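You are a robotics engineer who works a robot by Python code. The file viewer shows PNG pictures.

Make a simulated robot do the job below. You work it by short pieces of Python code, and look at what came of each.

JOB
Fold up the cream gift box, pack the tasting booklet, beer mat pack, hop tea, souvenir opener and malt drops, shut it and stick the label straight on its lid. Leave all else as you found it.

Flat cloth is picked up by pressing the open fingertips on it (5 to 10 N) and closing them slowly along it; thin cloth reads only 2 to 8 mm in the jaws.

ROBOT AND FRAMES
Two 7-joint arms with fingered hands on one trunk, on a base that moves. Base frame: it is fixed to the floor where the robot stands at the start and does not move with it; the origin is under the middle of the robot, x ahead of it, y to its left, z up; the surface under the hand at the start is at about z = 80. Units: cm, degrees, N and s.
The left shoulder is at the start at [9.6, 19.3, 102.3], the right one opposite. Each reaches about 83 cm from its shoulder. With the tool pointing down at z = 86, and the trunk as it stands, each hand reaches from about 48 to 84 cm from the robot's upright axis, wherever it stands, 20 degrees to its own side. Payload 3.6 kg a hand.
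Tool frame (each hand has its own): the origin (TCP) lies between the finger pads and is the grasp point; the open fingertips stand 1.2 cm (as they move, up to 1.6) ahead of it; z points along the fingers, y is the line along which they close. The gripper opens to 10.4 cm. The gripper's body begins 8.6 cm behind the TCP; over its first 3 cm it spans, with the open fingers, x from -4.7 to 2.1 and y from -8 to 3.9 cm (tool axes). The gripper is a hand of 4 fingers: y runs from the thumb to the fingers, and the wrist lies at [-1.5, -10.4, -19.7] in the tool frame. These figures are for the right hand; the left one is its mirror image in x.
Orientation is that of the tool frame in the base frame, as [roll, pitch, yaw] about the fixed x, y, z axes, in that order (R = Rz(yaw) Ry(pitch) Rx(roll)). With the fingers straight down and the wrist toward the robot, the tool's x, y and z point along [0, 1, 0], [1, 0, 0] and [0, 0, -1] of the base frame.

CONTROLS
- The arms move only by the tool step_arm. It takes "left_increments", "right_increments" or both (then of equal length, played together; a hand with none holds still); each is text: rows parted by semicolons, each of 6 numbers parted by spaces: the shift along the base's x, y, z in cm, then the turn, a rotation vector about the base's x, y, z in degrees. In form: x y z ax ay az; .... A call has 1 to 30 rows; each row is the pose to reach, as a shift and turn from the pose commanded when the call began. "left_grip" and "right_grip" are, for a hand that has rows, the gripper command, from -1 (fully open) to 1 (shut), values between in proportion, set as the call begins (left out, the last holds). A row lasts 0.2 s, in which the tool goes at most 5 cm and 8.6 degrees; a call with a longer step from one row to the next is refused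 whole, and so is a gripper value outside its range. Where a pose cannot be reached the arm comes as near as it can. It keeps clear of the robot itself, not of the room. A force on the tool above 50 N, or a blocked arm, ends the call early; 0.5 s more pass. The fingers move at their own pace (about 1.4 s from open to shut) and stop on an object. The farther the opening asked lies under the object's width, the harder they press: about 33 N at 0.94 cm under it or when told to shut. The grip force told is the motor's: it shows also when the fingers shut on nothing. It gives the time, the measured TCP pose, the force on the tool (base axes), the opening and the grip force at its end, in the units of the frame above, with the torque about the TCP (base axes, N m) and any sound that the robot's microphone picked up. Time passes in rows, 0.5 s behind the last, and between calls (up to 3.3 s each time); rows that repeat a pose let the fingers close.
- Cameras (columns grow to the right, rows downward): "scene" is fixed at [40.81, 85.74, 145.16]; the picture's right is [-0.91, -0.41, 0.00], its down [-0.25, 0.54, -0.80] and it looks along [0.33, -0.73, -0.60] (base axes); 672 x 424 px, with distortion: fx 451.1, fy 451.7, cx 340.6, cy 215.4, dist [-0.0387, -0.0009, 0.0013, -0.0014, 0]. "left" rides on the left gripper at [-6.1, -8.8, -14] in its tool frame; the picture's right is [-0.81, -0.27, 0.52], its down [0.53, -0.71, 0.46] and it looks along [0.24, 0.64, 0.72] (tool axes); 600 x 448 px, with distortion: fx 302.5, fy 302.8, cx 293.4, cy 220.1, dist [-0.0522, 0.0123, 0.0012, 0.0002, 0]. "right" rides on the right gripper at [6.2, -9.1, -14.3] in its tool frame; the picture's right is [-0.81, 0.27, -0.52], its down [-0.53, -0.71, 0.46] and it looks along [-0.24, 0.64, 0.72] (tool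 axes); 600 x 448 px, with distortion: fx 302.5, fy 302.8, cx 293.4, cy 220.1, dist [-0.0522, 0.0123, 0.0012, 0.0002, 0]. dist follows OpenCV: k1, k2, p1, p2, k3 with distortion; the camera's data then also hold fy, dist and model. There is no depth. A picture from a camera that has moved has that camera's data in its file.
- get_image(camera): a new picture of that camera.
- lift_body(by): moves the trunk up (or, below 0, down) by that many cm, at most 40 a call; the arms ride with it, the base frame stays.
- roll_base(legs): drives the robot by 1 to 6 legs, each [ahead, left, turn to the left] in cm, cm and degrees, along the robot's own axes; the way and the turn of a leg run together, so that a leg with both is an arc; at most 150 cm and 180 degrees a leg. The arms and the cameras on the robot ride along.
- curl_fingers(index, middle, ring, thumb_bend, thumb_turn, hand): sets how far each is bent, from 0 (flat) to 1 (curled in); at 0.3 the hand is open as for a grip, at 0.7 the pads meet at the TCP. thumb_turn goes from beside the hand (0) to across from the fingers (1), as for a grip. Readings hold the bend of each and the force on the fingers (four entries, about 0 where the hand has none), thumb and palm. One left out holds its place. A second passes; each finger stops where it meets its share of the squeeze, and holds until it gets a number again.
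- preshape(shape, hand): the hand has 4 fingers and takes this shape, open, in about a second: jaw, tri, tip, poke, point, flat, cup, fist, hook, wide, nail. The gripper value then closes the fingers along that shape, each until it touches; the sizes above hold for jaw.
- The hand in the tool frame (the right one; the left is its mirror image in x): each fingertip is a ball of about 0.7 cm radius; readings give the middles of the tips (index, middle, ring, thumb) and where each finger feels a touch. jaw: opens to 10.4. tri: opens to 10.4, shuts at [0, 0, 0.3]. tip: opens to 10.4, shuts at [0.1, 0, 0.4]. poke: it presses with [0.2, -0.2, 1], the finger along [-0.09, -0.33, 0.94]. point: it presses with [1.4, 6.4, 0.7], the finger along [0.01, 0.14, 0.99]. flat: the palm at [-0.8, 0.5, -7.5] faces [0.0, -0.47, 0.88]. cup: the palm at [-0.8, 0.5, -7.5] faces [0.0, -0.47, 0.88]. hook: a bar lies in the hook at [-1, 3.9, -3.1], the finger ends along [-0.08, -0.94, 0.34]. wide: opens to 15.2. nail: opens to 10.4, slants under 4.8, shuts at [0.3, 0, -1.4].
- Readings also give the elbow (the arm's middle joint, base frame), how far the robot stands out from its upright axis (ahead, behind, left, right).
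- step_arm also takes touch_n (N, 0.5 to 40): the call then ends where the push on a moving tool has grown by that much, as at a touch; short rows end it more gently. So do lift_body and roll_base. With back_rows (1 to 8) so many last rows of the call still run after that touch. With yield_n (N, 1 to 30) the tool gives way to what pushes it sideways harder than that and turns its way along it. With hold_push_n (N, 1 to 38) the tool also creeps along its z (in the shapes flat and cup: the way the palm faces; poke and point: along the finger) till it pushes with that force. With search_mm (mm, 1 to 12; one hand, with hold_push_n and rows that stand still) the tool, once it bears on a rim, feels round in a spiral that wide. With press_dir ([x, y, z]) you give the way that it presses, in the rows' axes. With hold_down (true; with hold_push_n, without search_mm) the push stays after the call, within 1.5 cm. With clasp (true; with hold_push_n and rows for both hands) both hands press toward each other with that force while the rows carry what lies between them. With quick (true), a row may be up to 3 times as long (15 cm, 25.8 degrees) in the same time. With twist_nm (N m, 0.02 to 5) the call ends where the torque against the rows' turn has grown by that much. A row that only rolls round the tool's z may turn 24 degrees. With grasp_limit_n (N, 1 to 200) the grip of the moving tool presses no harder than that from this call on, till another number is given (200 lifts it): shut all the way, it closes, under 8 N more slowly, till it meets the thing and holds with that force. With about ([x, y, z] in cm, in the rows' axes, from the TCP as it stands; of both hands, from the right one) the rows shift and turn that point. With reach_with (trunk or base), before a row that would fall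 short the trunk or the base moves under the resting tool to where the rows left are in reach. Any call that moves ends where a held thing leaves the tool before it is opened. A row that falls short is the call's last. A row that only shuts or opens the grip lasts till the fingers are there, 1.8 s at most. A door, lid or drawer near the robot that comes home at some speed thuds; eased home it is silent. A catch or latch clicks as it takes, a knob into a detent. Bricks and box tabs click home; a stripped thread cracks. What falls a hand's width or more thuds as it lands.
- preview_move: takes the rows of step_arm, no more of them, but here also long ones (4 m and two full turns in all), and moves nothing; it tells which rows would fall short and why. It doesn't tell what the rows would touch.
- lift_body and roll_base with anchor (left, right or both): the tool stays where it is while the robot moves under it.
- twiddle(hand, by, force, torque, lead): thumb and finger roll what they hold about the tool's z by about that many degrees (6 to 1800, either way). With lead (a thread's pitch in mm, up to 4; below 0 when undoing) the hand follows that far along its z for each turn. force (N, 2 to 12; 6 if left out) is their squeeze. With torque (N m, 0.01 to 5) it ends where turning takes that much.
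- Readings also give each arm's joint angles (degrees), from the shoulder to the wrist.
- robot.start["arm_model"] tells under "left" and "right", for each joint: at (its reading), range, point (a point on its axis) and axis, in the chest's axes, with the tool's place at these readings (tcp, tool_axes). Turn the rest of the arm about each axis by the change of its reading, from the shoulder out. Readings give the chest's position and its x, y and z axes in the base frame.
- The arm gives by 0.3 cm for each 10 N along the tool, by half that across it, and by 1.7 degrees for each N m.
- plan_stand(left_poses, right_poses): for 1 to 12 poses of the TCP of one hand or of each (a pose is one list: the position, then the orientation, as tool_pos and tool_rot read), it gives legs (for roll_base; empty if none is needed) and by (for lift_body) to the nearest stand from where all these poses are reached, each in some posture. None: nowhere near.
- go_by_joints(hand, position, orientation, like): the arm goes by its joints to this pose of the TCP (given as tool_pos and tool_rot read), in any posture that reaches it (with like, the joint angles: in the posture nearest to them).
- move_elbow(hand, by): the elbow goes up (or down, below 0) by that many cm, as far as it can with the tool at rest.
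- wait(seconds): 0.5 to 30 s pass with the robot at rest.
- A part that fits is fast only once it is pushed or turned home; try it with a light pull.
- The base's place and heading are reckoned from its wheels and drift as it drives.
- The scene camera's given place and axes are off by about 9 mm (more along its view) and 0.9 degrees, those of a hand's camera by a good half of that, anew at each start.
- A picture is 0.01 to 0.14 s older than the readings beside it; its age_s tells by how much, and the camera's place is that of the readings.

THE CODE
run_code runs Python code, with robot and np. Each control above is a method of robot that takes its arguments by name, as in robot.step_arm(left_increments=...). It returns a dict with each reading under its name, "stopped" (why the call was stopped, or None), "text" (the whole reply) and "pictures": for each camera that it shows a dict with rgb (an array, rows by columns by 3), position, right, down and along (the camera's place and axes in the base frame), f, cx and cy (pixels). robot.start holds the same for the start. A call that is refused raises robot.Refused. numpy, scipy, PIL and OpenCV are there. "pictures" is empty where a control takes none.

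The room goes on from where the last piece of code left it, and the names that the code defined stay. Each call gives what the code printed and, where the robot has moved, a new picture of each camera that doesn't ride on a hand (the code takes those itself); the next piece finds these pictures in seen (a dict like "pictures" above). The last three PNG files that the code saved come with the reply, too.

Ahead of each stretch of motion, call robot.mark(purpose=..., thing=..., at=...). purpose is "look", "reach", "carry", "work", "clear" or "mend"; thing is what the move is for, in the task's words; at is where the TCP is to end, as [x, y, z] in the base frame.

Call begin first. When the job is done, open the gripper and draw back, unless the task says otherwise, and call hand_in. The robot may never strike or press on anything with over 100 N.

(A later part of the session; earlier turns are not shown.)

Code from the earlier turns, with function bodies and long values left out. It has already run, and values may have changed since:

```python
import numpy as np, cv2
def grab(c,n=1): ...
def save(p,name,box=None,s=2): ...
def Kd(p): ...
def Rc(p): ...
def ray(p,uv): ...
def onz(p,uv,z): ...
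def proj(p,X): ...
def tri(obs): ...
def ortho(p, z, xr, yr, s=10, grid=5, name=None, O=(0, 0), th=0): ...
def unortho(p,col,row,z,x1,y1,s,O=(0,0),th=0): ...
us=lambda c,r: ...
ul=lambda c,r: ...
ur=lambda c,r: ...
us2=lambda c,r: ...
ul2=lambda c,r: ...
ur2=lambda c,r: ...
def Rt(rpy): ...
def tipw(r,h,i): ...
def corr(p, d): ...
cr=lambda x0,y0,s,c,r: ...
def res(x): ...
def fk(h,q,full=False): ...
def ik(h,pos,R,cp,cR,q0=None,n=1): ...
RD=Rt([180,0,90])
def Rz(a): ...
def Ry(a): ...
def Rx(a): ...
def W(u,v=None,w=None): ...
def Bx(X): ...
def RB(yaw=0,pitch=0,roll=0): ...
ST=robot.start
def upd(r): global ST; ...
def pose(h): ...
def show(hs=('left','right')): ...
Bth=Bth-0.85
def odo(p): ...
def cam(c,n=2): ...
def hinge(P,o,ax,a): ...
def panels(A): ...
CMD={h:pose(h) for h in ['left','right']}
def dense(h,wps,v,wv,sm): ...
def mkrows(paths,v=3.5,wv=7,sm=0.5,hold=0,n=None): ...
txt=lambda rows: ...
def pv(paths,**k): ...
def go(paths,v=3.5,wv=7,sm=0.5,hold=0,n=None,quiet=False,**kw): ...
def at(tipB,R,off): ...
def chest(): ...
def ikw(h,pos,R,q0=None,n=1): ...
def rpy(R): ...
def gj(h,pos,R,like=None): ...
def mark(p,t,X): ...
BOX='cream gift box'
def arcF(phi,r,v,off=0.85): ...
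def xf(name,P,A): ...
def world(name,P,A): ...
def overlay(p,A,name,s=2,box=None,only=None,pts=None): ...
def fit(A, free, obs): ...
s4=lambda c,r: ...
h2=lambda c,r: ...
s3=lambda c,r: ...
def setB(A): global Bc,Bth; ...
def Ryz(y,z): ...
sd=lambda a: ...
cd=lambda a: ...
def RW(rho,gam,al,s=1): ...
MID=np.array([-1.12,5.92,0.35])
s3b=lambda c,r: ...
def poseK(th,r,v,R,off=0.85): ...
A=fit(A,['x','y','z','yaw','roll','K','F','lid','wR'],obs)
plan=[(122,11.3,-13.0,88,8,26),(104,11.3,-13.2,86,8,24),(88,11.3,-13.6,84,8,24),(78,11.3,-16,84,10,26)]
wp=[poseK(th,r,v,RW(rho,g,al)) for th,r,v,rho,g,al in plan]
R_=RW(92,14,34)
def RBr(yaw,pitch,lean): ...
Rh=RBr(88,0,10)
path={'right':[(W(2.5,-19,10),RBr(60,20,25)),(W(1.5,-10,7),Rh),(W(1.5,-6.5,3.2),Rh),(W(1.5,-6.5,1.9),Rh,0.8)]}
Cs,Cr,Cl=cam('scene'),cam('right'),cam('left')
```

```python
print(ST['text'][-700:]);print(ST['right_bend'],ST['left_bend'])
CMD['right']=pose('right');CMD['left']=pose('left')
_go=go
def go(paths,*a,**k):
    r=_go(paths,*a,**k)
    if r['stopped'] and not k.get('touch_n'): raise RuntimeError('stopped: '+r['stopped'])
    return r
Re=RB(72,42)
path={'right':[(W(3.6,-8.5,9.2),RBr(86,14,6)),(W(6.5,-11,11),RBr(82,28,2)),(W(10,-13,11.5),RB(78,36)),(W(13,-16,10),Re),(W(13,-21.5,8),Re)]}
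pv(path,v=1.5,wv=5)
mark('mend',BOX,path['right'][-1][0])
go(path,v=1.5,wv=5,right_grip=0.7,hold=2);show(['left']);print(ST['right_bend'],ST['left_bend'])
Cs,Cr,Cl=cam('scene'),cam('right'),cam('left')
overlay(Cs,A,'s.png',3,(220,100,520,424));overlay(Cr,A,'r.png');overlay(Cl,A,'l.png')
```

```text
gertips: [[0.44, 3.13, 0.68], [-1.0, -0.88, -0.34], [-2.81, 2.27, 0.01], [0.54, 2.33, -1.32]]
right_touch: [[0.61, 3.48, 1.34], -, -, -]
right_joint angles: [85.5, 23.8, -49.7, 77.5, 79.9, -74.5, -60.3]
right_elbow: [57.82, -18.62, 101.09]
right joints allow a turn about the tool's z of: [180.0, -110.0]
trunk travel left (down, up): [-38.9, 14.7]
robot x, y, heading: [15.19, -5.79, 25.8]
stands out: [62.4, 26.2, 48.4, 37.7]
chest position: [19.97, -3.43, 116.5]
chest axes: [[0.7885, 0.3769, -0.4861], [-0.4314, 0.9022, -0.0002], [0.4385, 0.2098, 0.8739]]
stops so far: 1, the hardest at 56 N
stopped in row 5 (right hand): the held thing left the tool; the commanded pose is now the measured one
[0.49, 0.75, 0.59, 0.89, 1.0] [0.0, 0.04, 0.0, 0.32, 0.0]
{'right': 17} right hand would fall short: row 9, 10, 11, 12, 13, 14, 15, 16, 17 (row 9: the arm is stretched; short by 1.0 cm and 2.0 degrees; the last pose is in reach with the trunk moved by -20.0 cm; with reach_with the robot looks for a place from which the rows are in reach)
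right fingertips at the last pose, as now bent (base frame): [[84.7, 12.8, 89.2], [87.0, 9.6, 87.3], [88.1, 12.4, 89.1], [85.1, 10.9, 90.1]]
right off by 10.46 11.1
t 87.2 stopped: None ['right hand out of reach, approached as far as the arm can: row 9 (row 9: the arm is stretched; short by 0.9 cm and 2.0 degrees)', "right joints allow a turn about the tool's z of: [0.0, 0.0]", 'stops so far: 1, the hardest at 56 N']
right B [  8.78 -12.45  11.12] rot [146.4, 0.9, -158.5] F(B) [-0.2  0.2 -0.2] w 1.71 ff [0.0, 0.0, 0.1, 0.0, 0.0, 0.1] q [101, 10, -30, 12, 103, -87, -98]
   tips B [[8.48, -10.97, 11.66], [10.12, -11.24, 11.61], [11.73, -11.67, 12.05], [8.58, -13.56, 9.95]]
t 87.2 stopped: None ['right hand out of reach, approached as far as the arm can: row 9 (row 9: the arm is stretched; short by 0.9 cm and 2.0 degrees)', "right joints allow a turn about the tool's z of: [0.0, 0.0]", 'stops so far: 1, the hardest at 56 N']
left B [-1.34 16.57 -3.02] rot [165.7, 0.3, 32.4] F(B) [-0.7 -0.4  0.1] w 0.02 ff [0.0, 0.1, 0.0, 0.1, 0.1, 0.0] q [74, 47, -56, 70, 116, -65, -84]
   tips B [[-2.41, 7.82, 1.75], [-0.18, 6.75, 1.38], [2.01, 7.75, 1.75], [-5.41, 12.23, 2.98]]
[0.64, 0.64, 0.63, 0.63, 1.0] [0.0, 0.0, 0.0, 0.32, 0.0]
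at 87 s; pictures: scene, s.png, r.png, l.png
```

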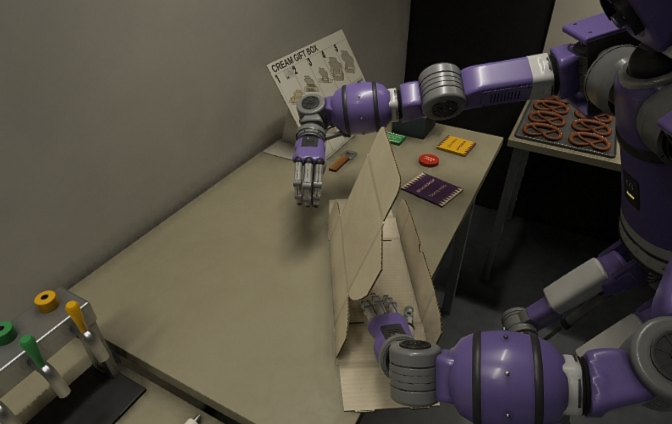

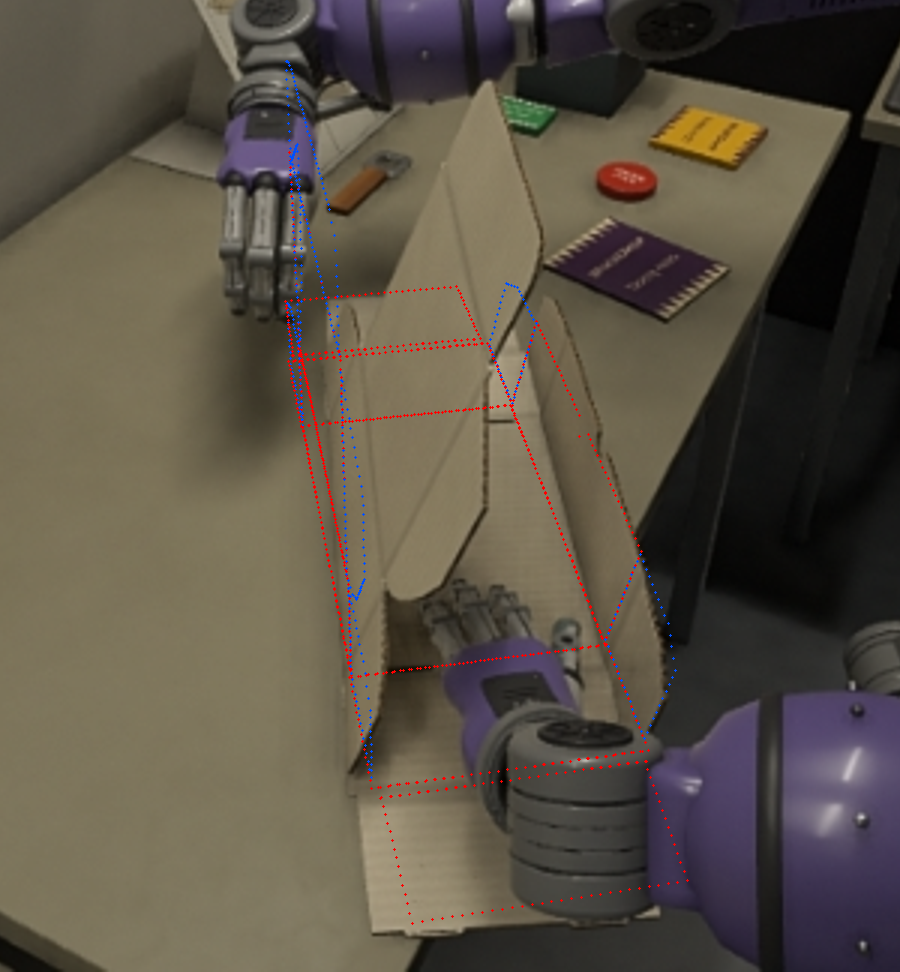

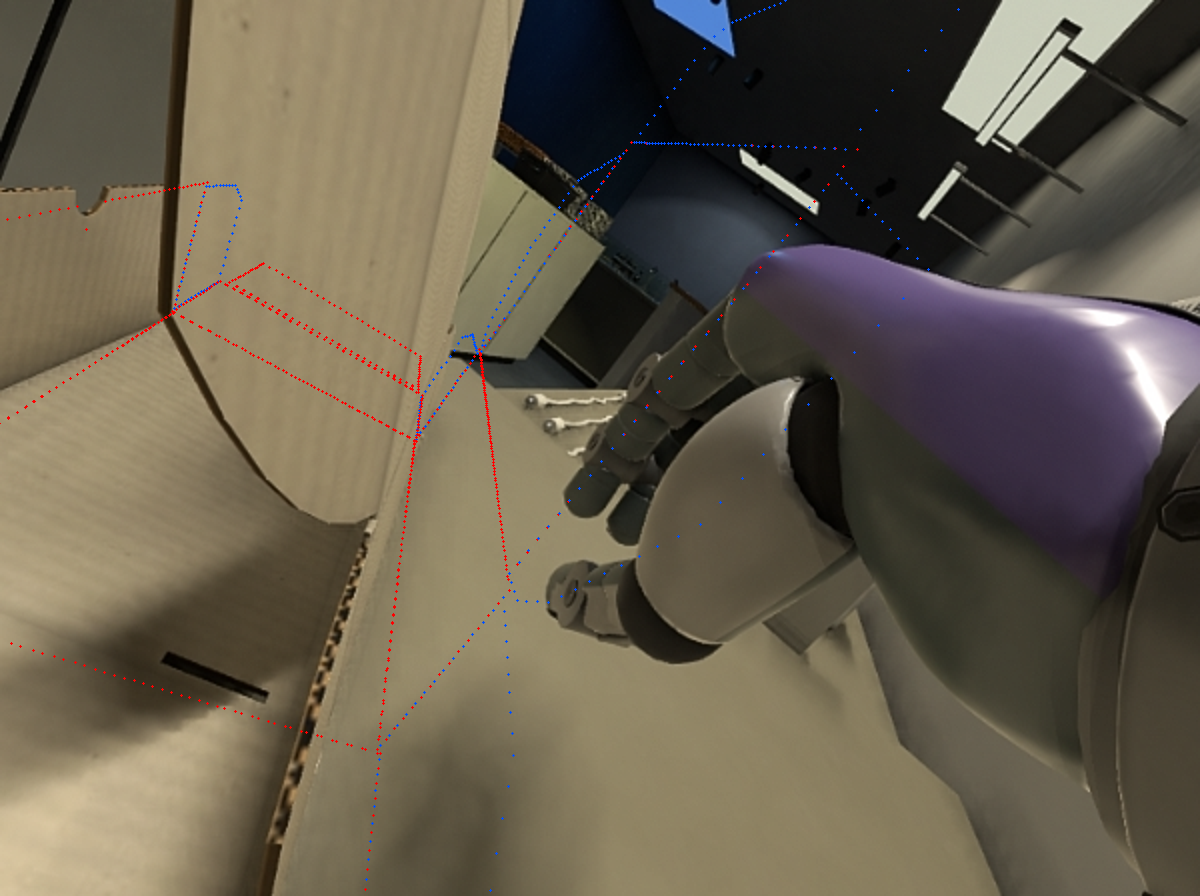

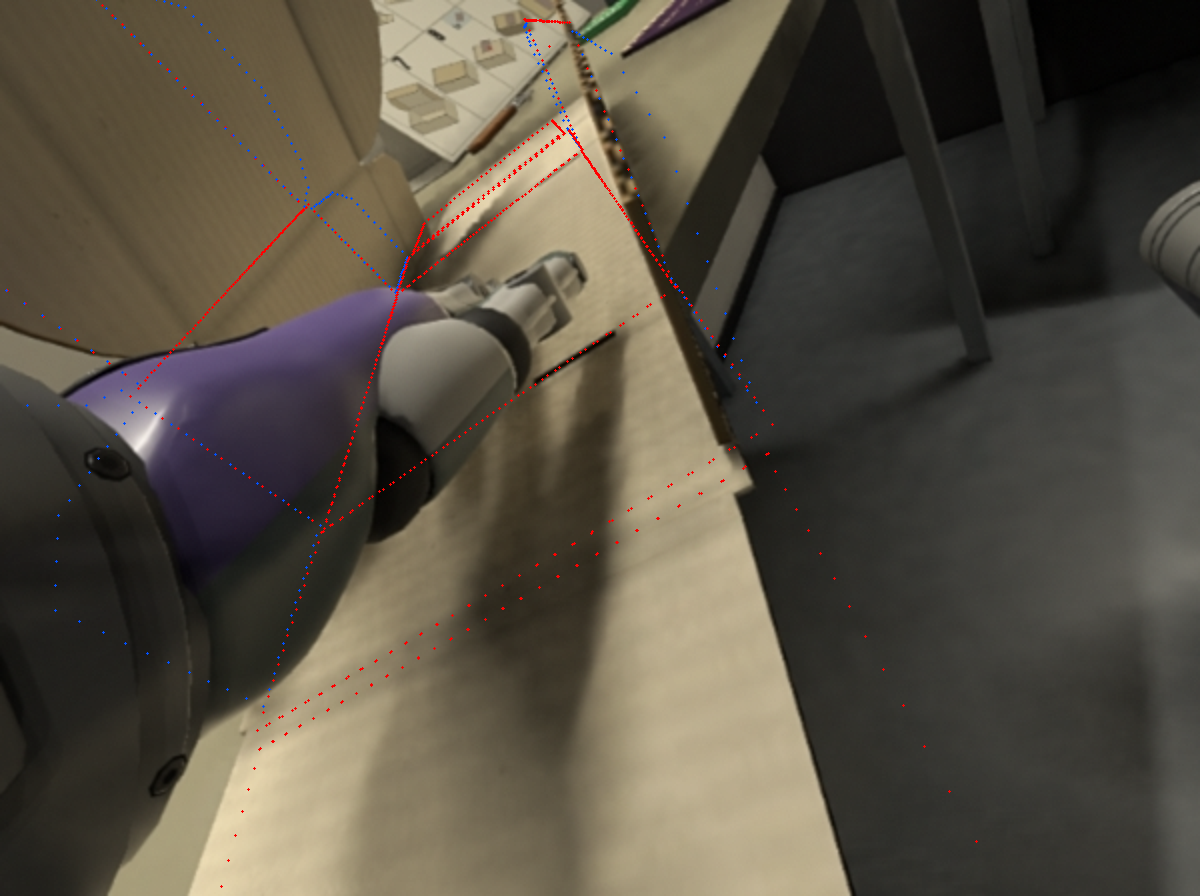

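```python
s3c=lambda c,r:cr(220,100,3,c,r)
A.update(K=100,lid=10,wR=35,yaw=26)
obs=[(Cs,'bL',(7.35,28.35),s3c(371,932)),(Cs,'sL',(8.05,20),s3c(349,795)),(Cs,'eKL',(8.15,19.33),s3c(350,771)),(Cs,'lid',(31.25,11.1),s3c(492,363)),(Cs,'lid',(31.25,-11.1),s3c(442,163)),(Cs,'wL',(28.2,17.95),s3c(486,508)),(Cs,'wL',(22.6,17.95),s3c(444,582)),(Cs,'lid',(15.8,11.1),s3c(386,580)),(Cs,'bR',(7.35,-28.35),s3c(327,299)),(Cs,'eFR',(-14.1,-19.33),s3c(549,297)),(Cs,'F',(-15.8,-1),s3c(597,432)),(Cs,'base',(-8,-11.95),s3c(541,414)),
(Cr,'base',(4.2,-11.48),h2(215,677)),(Cr,'wR',(22.6,-17.95),h2(167,317)),(Cr,'lid',(15.8,-11.1),h2(371,519)),(Cr,'F',(-15.8,-1),h2(76,190)),(Cr,'F',(-15.8,1),h2(106,187)),
(Cl,'sL',(-8.05,20),h2(752,486)),(Cl,'base',(-4.2,11.48),h2(573,358))]
A=fit(A,['x','y','z','yaw','K','F','lid','wR'],obs);setB(A);show()
overlay(Cs,A,'s.png',3,(220,100,520,424));overlay(Cr,A,'r.png')
```

```text
{'x': 62.32, 'y': 21.53, 'z': 80.01, 'yaw': 26.98, 'K': 108.04, 'F': 80.39, 'lid': 1.48, 'wR': 24.32} res [ 2.2 -2.4  1.6 -2.4  2.   1.9  0.1  3.2  0.3  0.2  0.7 -0.7  0.5  0.6
  0.7 -1.2 -0.1 -0.2 -2.  -1.7  0.4 -1.4 -0.1  0.1 -0.4  2.8  0.4 -1.5
  0.3  1.8 -0.5 -0.8  0.7  0.2 -0.9  1.1  1.1  3.2]
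t 87.2 stopped: None ['right hand out of reach, approached as far as the arm can: row 9 (row 9: the arm is stretched; short by 0.9 cm and 2.0 degrees)', "right joints allow a turn about the tool's z of: [0.0, 0.0]", 'stops so far: 1, the hardest at 56 N']
left B [-1.98 15.82 -3.02] rot [165.7, 0.3, 32.4] F(B) [-0.7 -0.4  0.1] w 0.02 ff [0.0, 0.1, 0.0, 0.1, 0.1, 0.0] q [74, 47, -56, 70, 116, -65, -84]
   tips B [[-2.24, 7.01, 1.75], [0.08, 6.16, 1.38], [2.17, 7.35, 1.75], [-5.63, 11.13, 2.98]]
right B [ 10.78 -12.14  11.12] rot [146.4, 0.9, -158.5] F(B) [-0.2  0.2 -0.2] w 1.71 ff [0.0, 0.0, 0.1, 0.0, 0.0, 0.1] q [101, 10, -30, 12, 103, -87, -98]
   tips B [[10.34, -10.69, 11.66], [12.0, -10.81, 11.61], [13.64, -11.09, 12.05], [10.68, -13.26, 9.95]]
at 87 s; pictures: s.png, r.png
```

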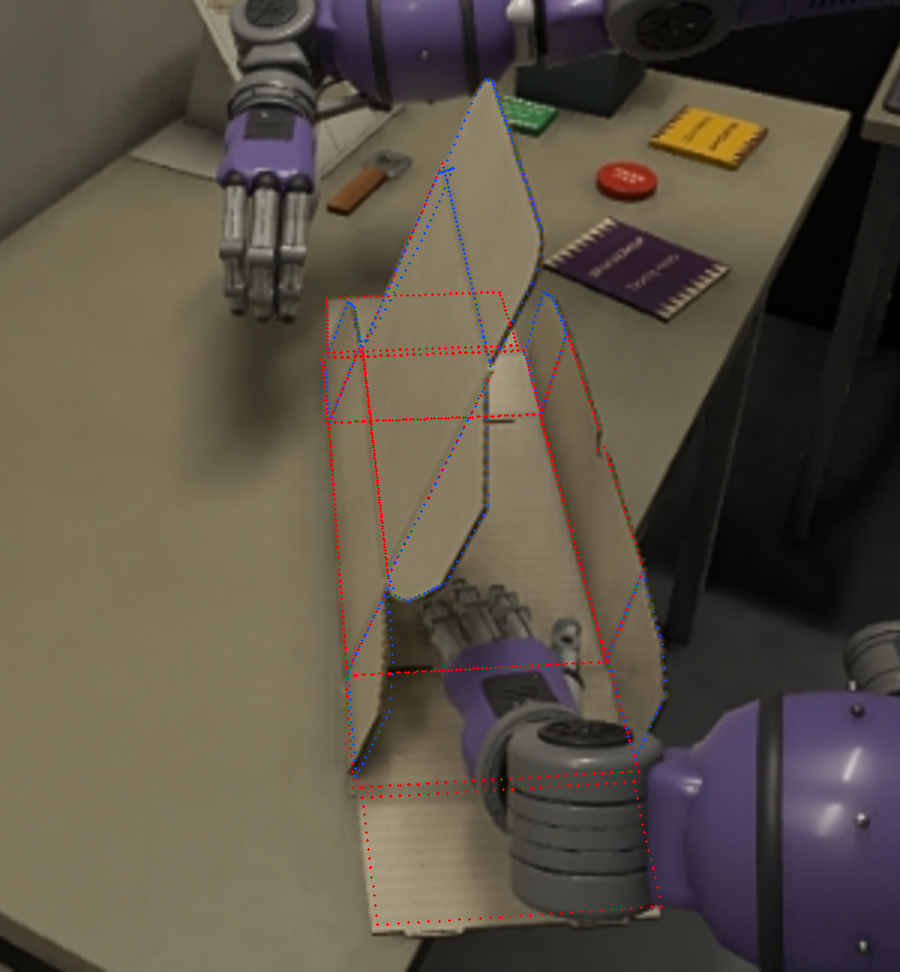

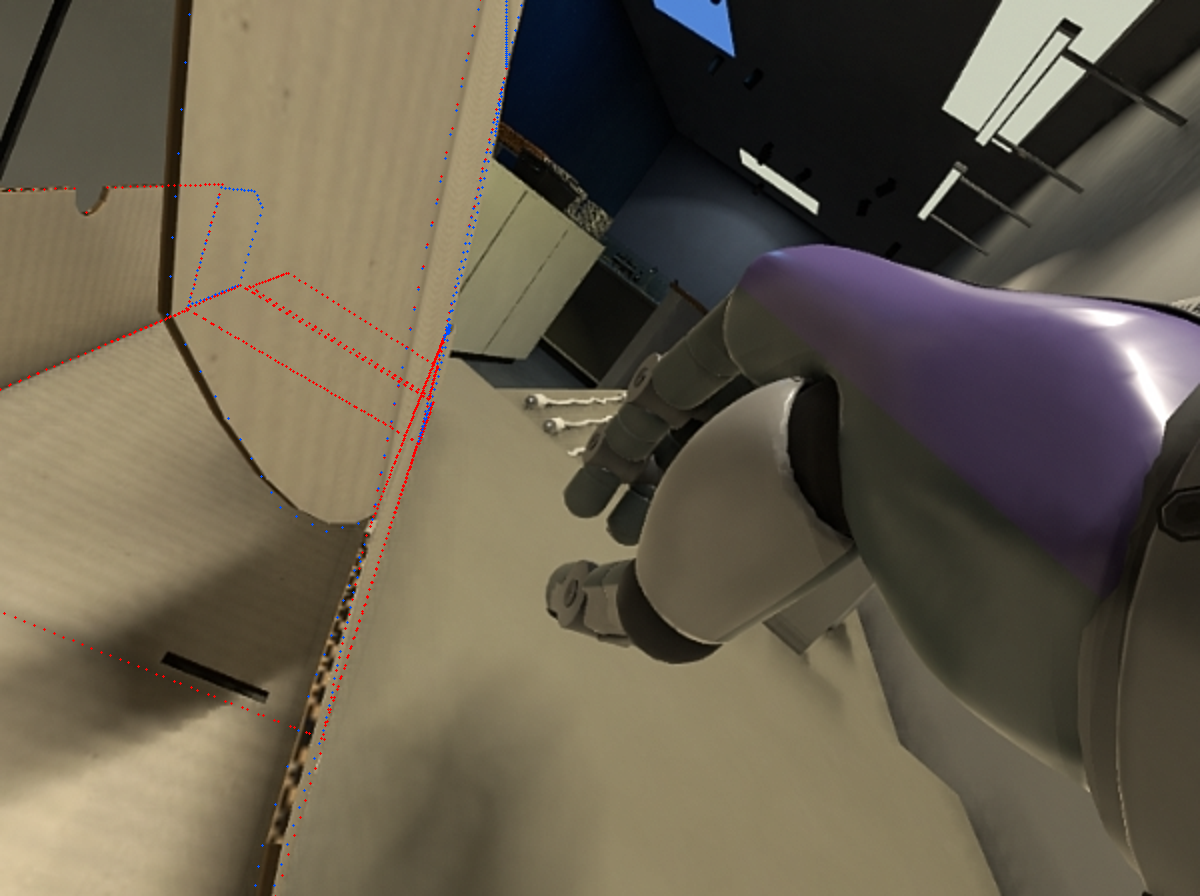

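```python
def go(paths,v=3.5,wv=7,sm=0.5,hold=0,n=None,quiet=False,force=False,**k):
    rows=mkrows(paths,v,wv,sm,hold,n)
    if not force:
        t=robot.preview_move(**{h+'_increments':txt(x) for h,x in rows.items()})['text']
        if 'fall short' in t: raise RuntimeError(t[:600])
    r=_go(paths,v,wv,sm,hold,n,quiet,**k)
    if r['stopped'] and not k.get('touch_n'):
        if quiet: show(list(paths))
        raise RuntimeError('stopped: '+r['stopped'])
    return r
def show(hs=('left','right')):
    r=ST;ex=[l for l in r['text'].split('\n') if not l.startswith(('left_','right_','time_s','trunk','robot x','stands','chest','left joints','right joints','stops so far'))]
    print('t',r['time_s'],r['stopped'] or '',ex or '')
    for h in hs:
        print(h,'B',Bx(r[h+'_tool_pos']).round(2),'F',(np.array(r[h+'_force'])@Rz(Bth)).round(1),'w',r[h+'_gripper_width'],'ff',r[h+'_finger forces'],'q',np.round(r[h+'_joint angles']).astype(int).tolist())
        print('   tips',[Bx(tipw(r,h,i)).round(1).tolist() for i in range(4)])
CMD['left']=pose('left');CMD['right']=pose('right')
mark('mend',BOX,CMD['left'][0])
go({'left':[CMD['left']]},hold=6,hold_push_n=15,hold_down=True,press_dir=[0,0,-1])
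Re=RB(50,40)
wp=[(W(9.5,-18,12),RB(66,38)),(W(5,-23.5,12),RB(56,40)),(W(-3,-22.5,12),Re),(W(-4.5,-15,12),Re),(W(-3,-7,12),RB(45,38))]
mark('mend',BOX,wp[-1][0])
go({'right':wp},v=2.8,wv=5)
Cs,Cr=cam('scene'),cam('right')
overlay(Cs,A,'s.png',3,(220,100,520,424));overlay(Cr,A,'r.png')
```

```text
left off by 1.48 2.7
t 89.1  
left B [-1.63 15.68 -4.45] F [-0.7  2.1 13.8] w 0.02 ff [2.8, 7.1, 3.2, 0.0, 0.0, 0.0] q [72, 46, -54, 66, 118, -65, -89]
   tips [[-2.1, 7.0, 0.9], [0.3, 6.1, 1.0], [2.4, 7.3, 1.0], [-5.4, 11.3, 1.7]]
t 93.0  
right B [-3.14 -6.95 12.01] F [-0.9 -0.7  0.6] w 1.71 ff [0.1, 0.1, 0.1, 0.0, 0.0, 0.0] q [46, 33, -27, 121, 48, -41, -6]
   tips [[-2.6, -5.6, 12.7], [-1.4, -6.7, 12.6], [-0.3, -8.0, 13.0], [-3.9, -7.7, 10.8]]
at 93 s; pictures: scene, s.png, r.png
```

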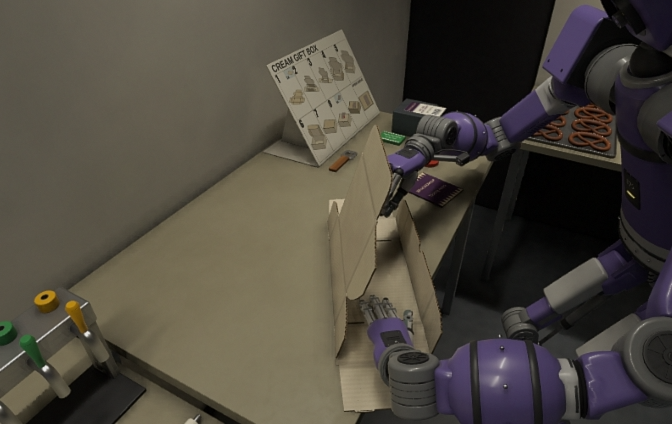

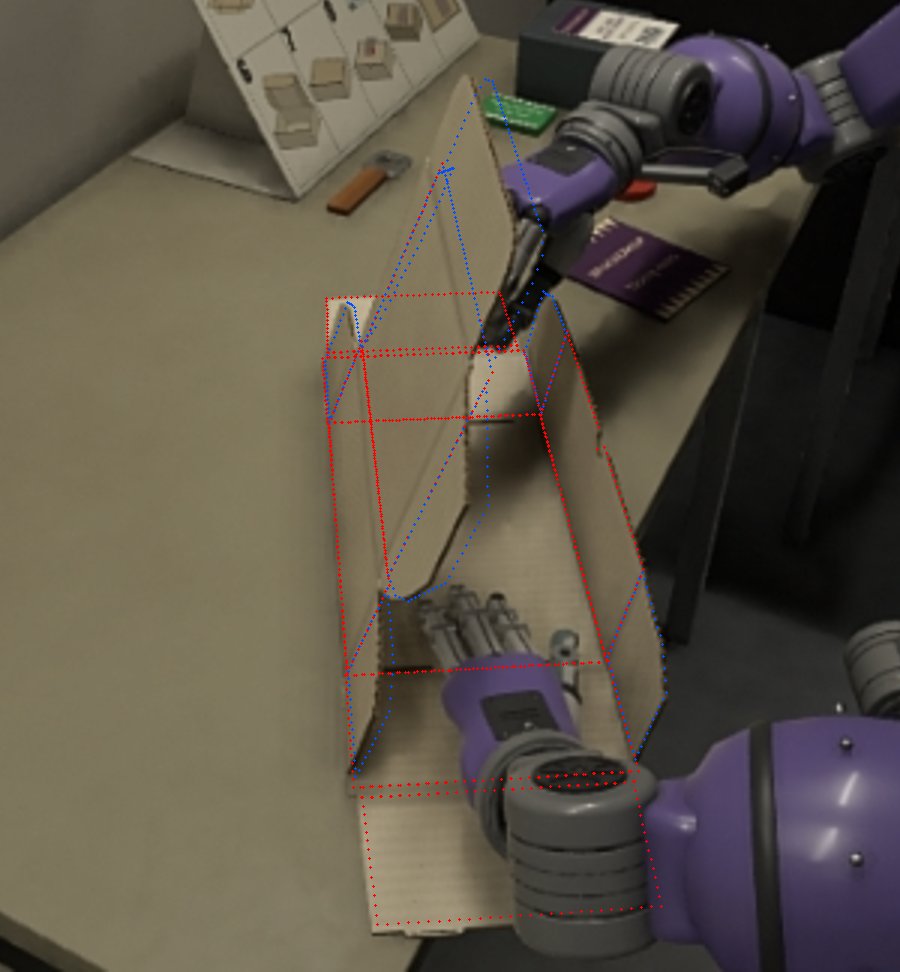

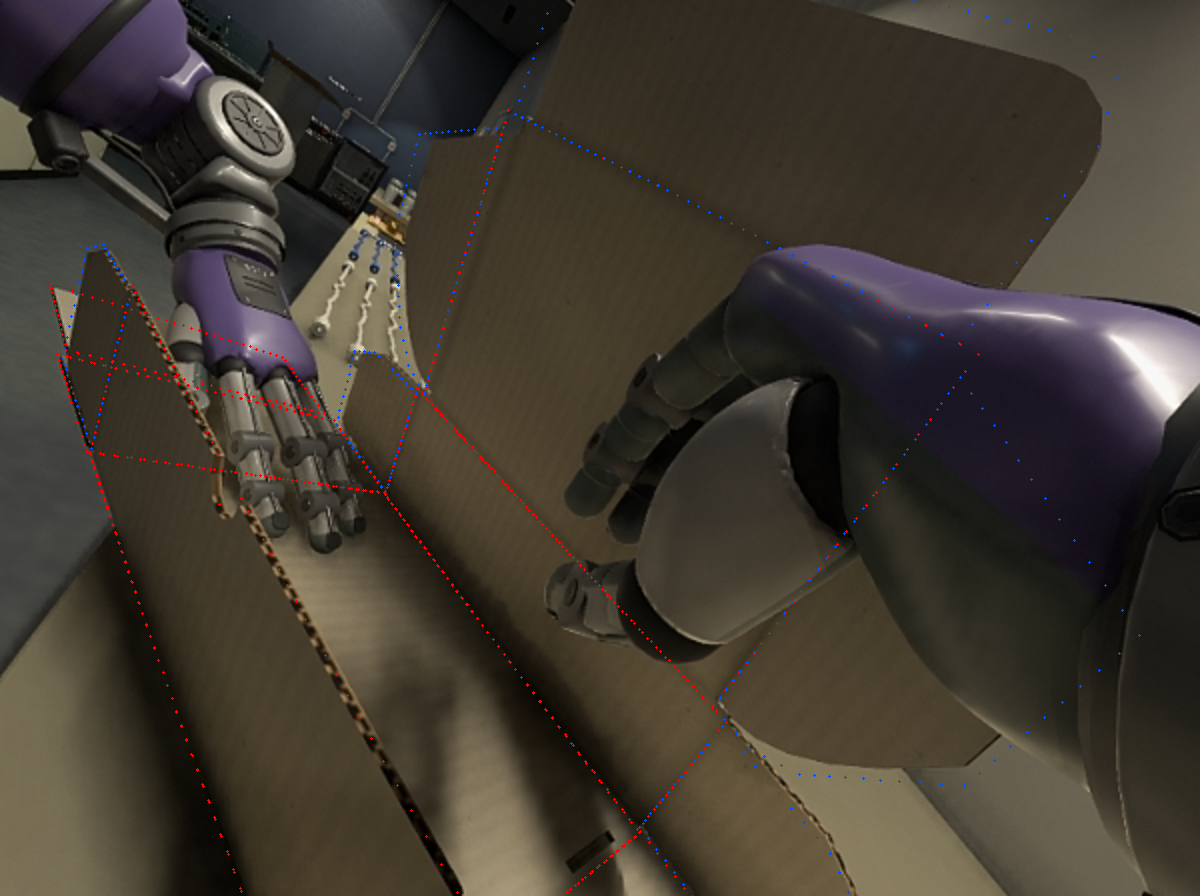

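```python
Re=RB(45,38)
RG=np.array(ST['right_fingertips'][2])
def lidpt(th,r,v): return [7.95+r*cd(th)-0.95*sd(th),v,0.1+r*sd(th)+0.95*cd(th)]
wp=[(at(lidpt(th,12.6,-7.5),Re,RG),Re) for th in [105,92,79,66]]
mark('mend',BOX,wp[-1][0])
go({'right':wp},v=1.6,hold=2)
Cs1=cam('scene')
wp=[(at(lidpt(th,12.6,-7.5),Re,RG),Re) for th in [79,92,106]]
go({'right':wp},v=1.8,hold=2)
Cs,Cr=cam('scene'),cam('right')
overlay(Cs1,dict(A,K=66,lid=0),'s1.png',2,(220,100,520,424));overlay(Cs,dict(A,K=90,lid=0),'s.png',3,(220,100,520,424));overlay(Cr,dict(A,K=90,lid=0),'r.png')
```

```text
t 96.7  
right B [ 9.52 -6.46 11.13] F [-0.8  0.4 -0.2] w 1.71 ff [0.0, 0.1, 0.5, 0.0, 0.0, 0.0] q [65, 26, -35, 90, 64, -35, -23]
   tips [[10.1, -5.1, 11.8], [11.3, -6.3, 11.7], [12.3, -7.6, 12.1], [8.8, -7.2, 9.9]]
t 98.8  
right B [ 0.61 -6.38 10.99] F [-0.4  0.3  0.5] w 1.71 ff [0.1, 0.0, 0.1, 0.0, 0.0, 0.0] q [52, 31, -31, 112, 50, -38, -9]
   tips [[1.2, -5.0, 11.6], [2.4, -6.2, 11.6], [3.4, -7.4, 12.0], [-0.1, -7.1, 9.7]]
at 99 s; pictures: scene, s1.png, s.png, r.png
```

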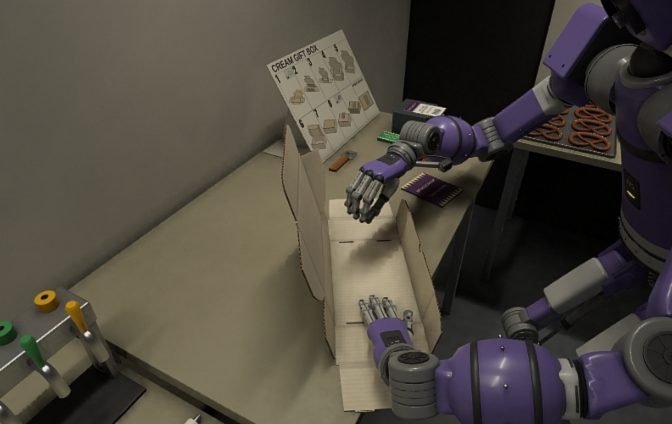

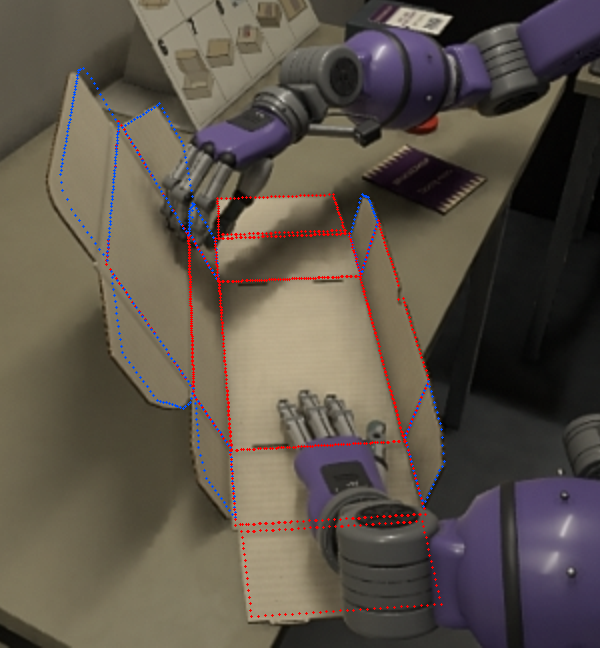

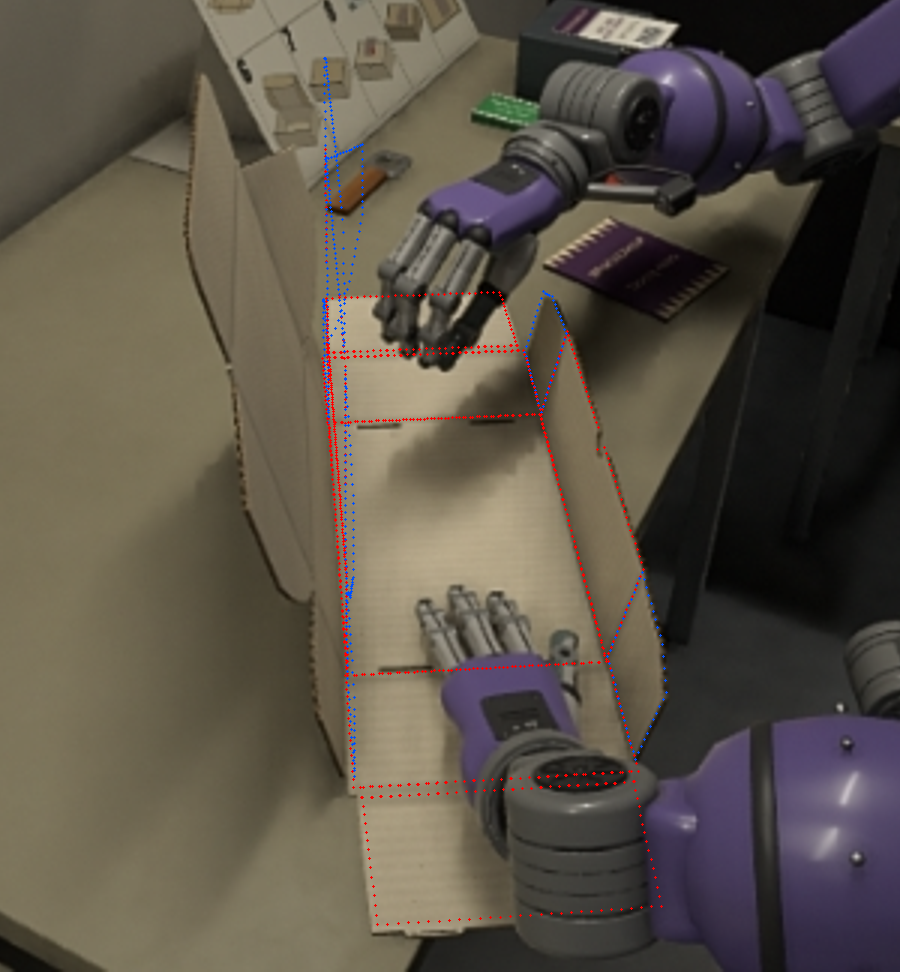

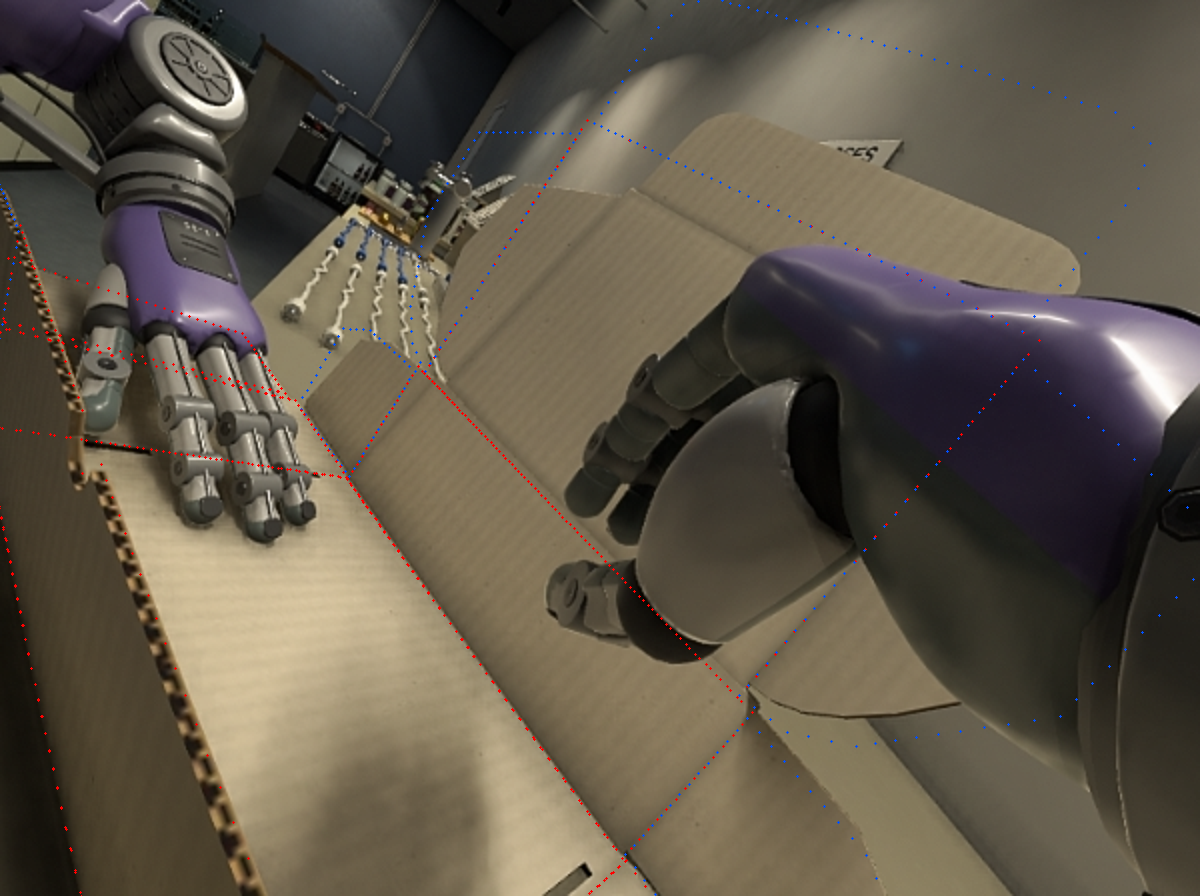

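```python
A=fit(A,['K','lid','wR'],[(Cs,'lid',(31.25,11.1),s3c(230,368)),(Cs,'lid',(31.25,-11.1),s3c(240,165)),(Cs,'wR',(28.2,-17.95),s3c(291,150)),(Cs,'eKL',(14,19.33),s3c(316,712)),(Cr,'lid',(31.25,11.1),h2(634,188)),(Cr,'wL',(28.2,17.95),h2(528,184)),(Cr,'lid',(15.8,11.1),h2(446,386)),(Cr,'eKL',(14,19.33),h2(347,342))])
R_=RW(84,10,26)
wp=[(W(-1.5,-14,12),RB(35,38)),(W(-1,-22,12),RW(92,22,34)),(at([9,-23.5,11],R_,MID),R_),(at([13.3,-22,10.6],R_,MID),R_),(at([13.3,-17,10.6],R_,MID),R_)]
wp+=[poseK(th,r,v,RW(rho,g,al)) for th,r,v,rho,g,al in [(72,11.2,-12.9,80,7,22)]]
mark('mend',BOX,wp[-1][0])
go({'right':wp},v=2.6,wv=6,right_grip=-1)
Cr=cam('right');overlay(Cr,A,'r.png')
```

```text
{'K': 75.49, 'lid': 0.93, 'wR': 24.44} res [ 1.6  1.7 -0.7 -1.2 -0.  -1.4  3.5  0.4 -1.7  0.9 -1.4  0.8  0.8  0.
  7.5 -1.7]
t 103.8  
right B [  7.09 -11.91  12.28] F [-0.  -0.2  0.2] w 9.9 ff [0.1, 0.1, 0.0, 0.0, 0.1, 0.1] q [55, 21, -12, 93, 63, -54, 46]
   tips [[12.9, -12.4, 12.0], [12.7, -12.8, 10.4], [12.4, -13.7, 9.0], [1.3, -10.8, 12.9]]
at 104 s; pictures: scene, r.png
```

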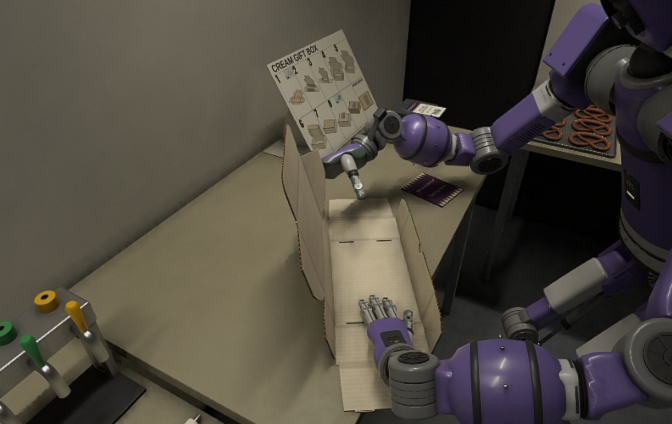

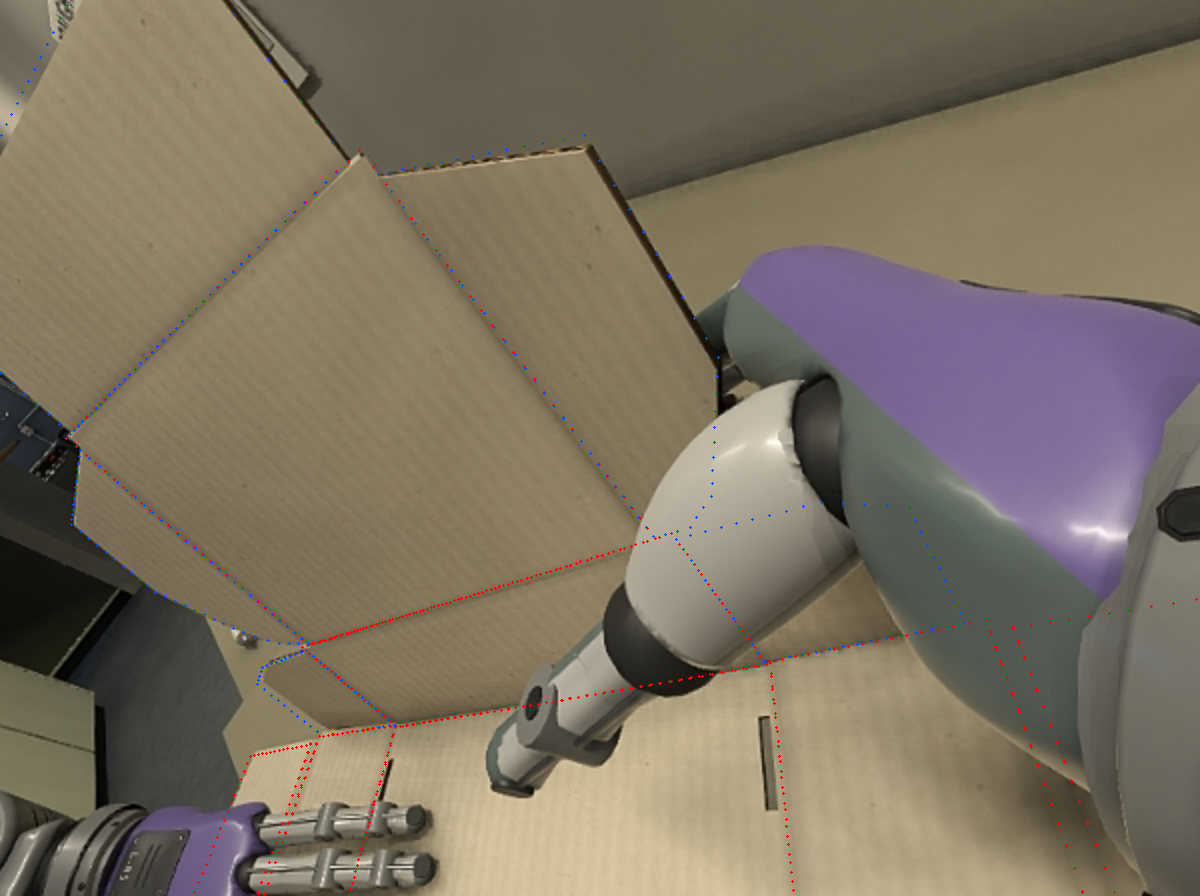

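```python
plan=[(80,11.2,-11.6,82,5,22),(95,11.2,-11.6,88,4,22),(108,11.2,-11.6,90,4,23),(120,11.3,-11.6,90,6,25)]
wp=[poseK(th,r,v,RW(rho,g,al)) for th,r,v,rho,g,al in plan]
mark('mend',BOX,wp[-1][0])
go({'right':wp},v=1.5,wv=5,hold=3)
Cr1=cam('right');Cs1=cam('scene')
wp=[poseK(th,r,v,RW(rho,g,al)) for th,r,v,rho,g,al in [plan[2],plan[1],plan[0]]]
go({'right':wp},v=1.5,wv=5,hold=2)
Cs,Cr=cam('scene'),cam('right')
overlay(Cs1,dict(A,K=117,lid=4),'s1.png',2,(220,100,520,424));overlay(Cs,dict(A,K=88),'s.png',2,(220,100,520,424));overlay(Cr,dict(A,K=88),'r.png')
```

```text
t 106.4  
right B [ -2.34 -10.86  11.74] F [ 0.6 -0.2 -0.4] w 9.91 ff [0.1, 0.6, 0.5, 0.0, 0.0, 0.0] q [38, 25, -9, 113, 63, -51, 41]
   tips [[3.5, -10.8, 12.4], [3.6, -11.4, 10.7], [3.6, -12.5, 9.5], [-8.3, -10.2, 11.4]]
t 108.7  
right B [  5.2  -10.68  12.84] F [-0.2  0.5 -0.9] w 9.93 ff [0.0, 0.1, 0.0, 0.0, 0.1, 0.0] q [53, 21, -13, 97, 64, -54, 45]
   tips [[11.1, -10.9, 12.7], [10.9, -11.4, 11.1], [10.7, -12.4, 9.7], [-0.6, -9.8, 13.3]]
at 109 s; pictures: scene, s1.png, s.png, r.png
```

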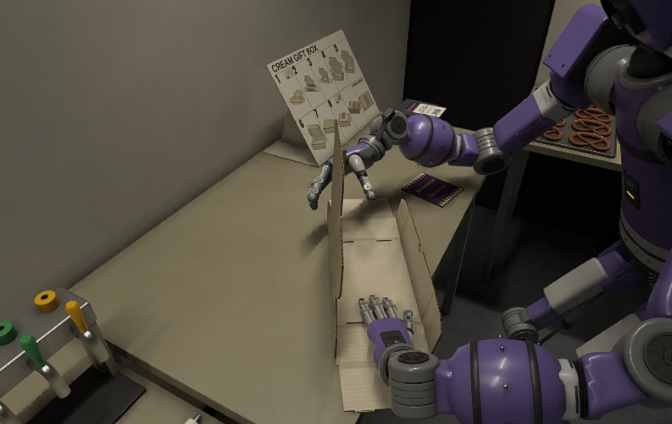

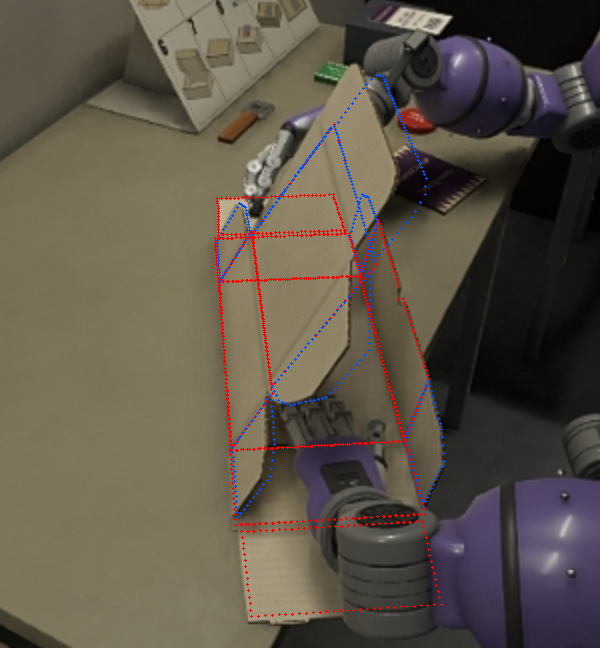

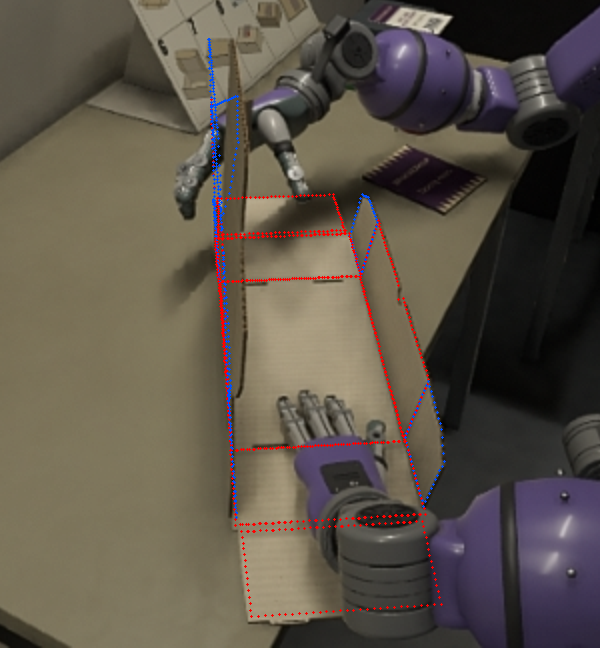

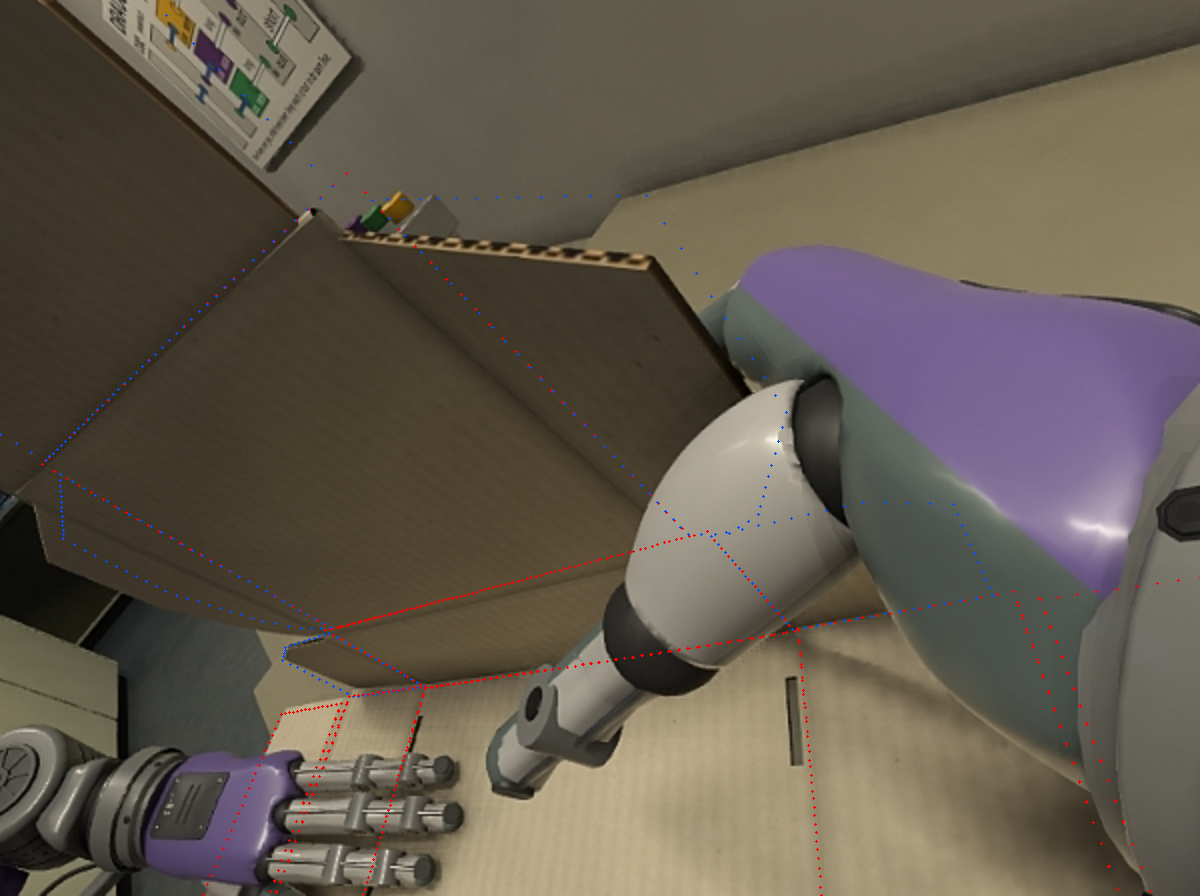

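```python
R_=RW(84,10,26)
mark('clear',BOX,at([11.2,-23.5,11],R_,MID))
go({'right':[(at([11.2,-23.5,11],R_,MID),R_)]},v=3,quiet=True)
Rh=RBr(70,0,10)
wp=[(W(1,-25,11.5),RB(25,45)),(W(-1.5,-23,11.5),RB(50,35)),(W(-1.5,-15,11),RBr(62,15,12)),(W(1.5,-8,9),Rh)]
mark('reach',BOX,W(3,-6.5,1.6))
go({'right':wp},v=2.8,wv=6,right_grip=0.7)
Cs,Cr=cam('scene'),cam('right')
overlay(Cs,dict(A,K=90),'s.png',3,(220,100,520,424));overlay(Cr,dict(A,K=90),'r.png')
```

```text
t 115.9  
right B [ 1.41 -7.81  9.15] F [ 0.6 -0.2  0.4] w 1.56 ff [0.0, 0.0, 0.1, 0.0, 0.1, 0.1] q [80, 29, -48, 96, 65, -71, -26]
   tips [[1.4, -6.2, 8.7], [3.0, -6.8, 9.0], [4.6, -7.2, 9.7], [0.9, -9.3, 8.7]]
at 116 s; pictures: scene, s.png, r.png
```

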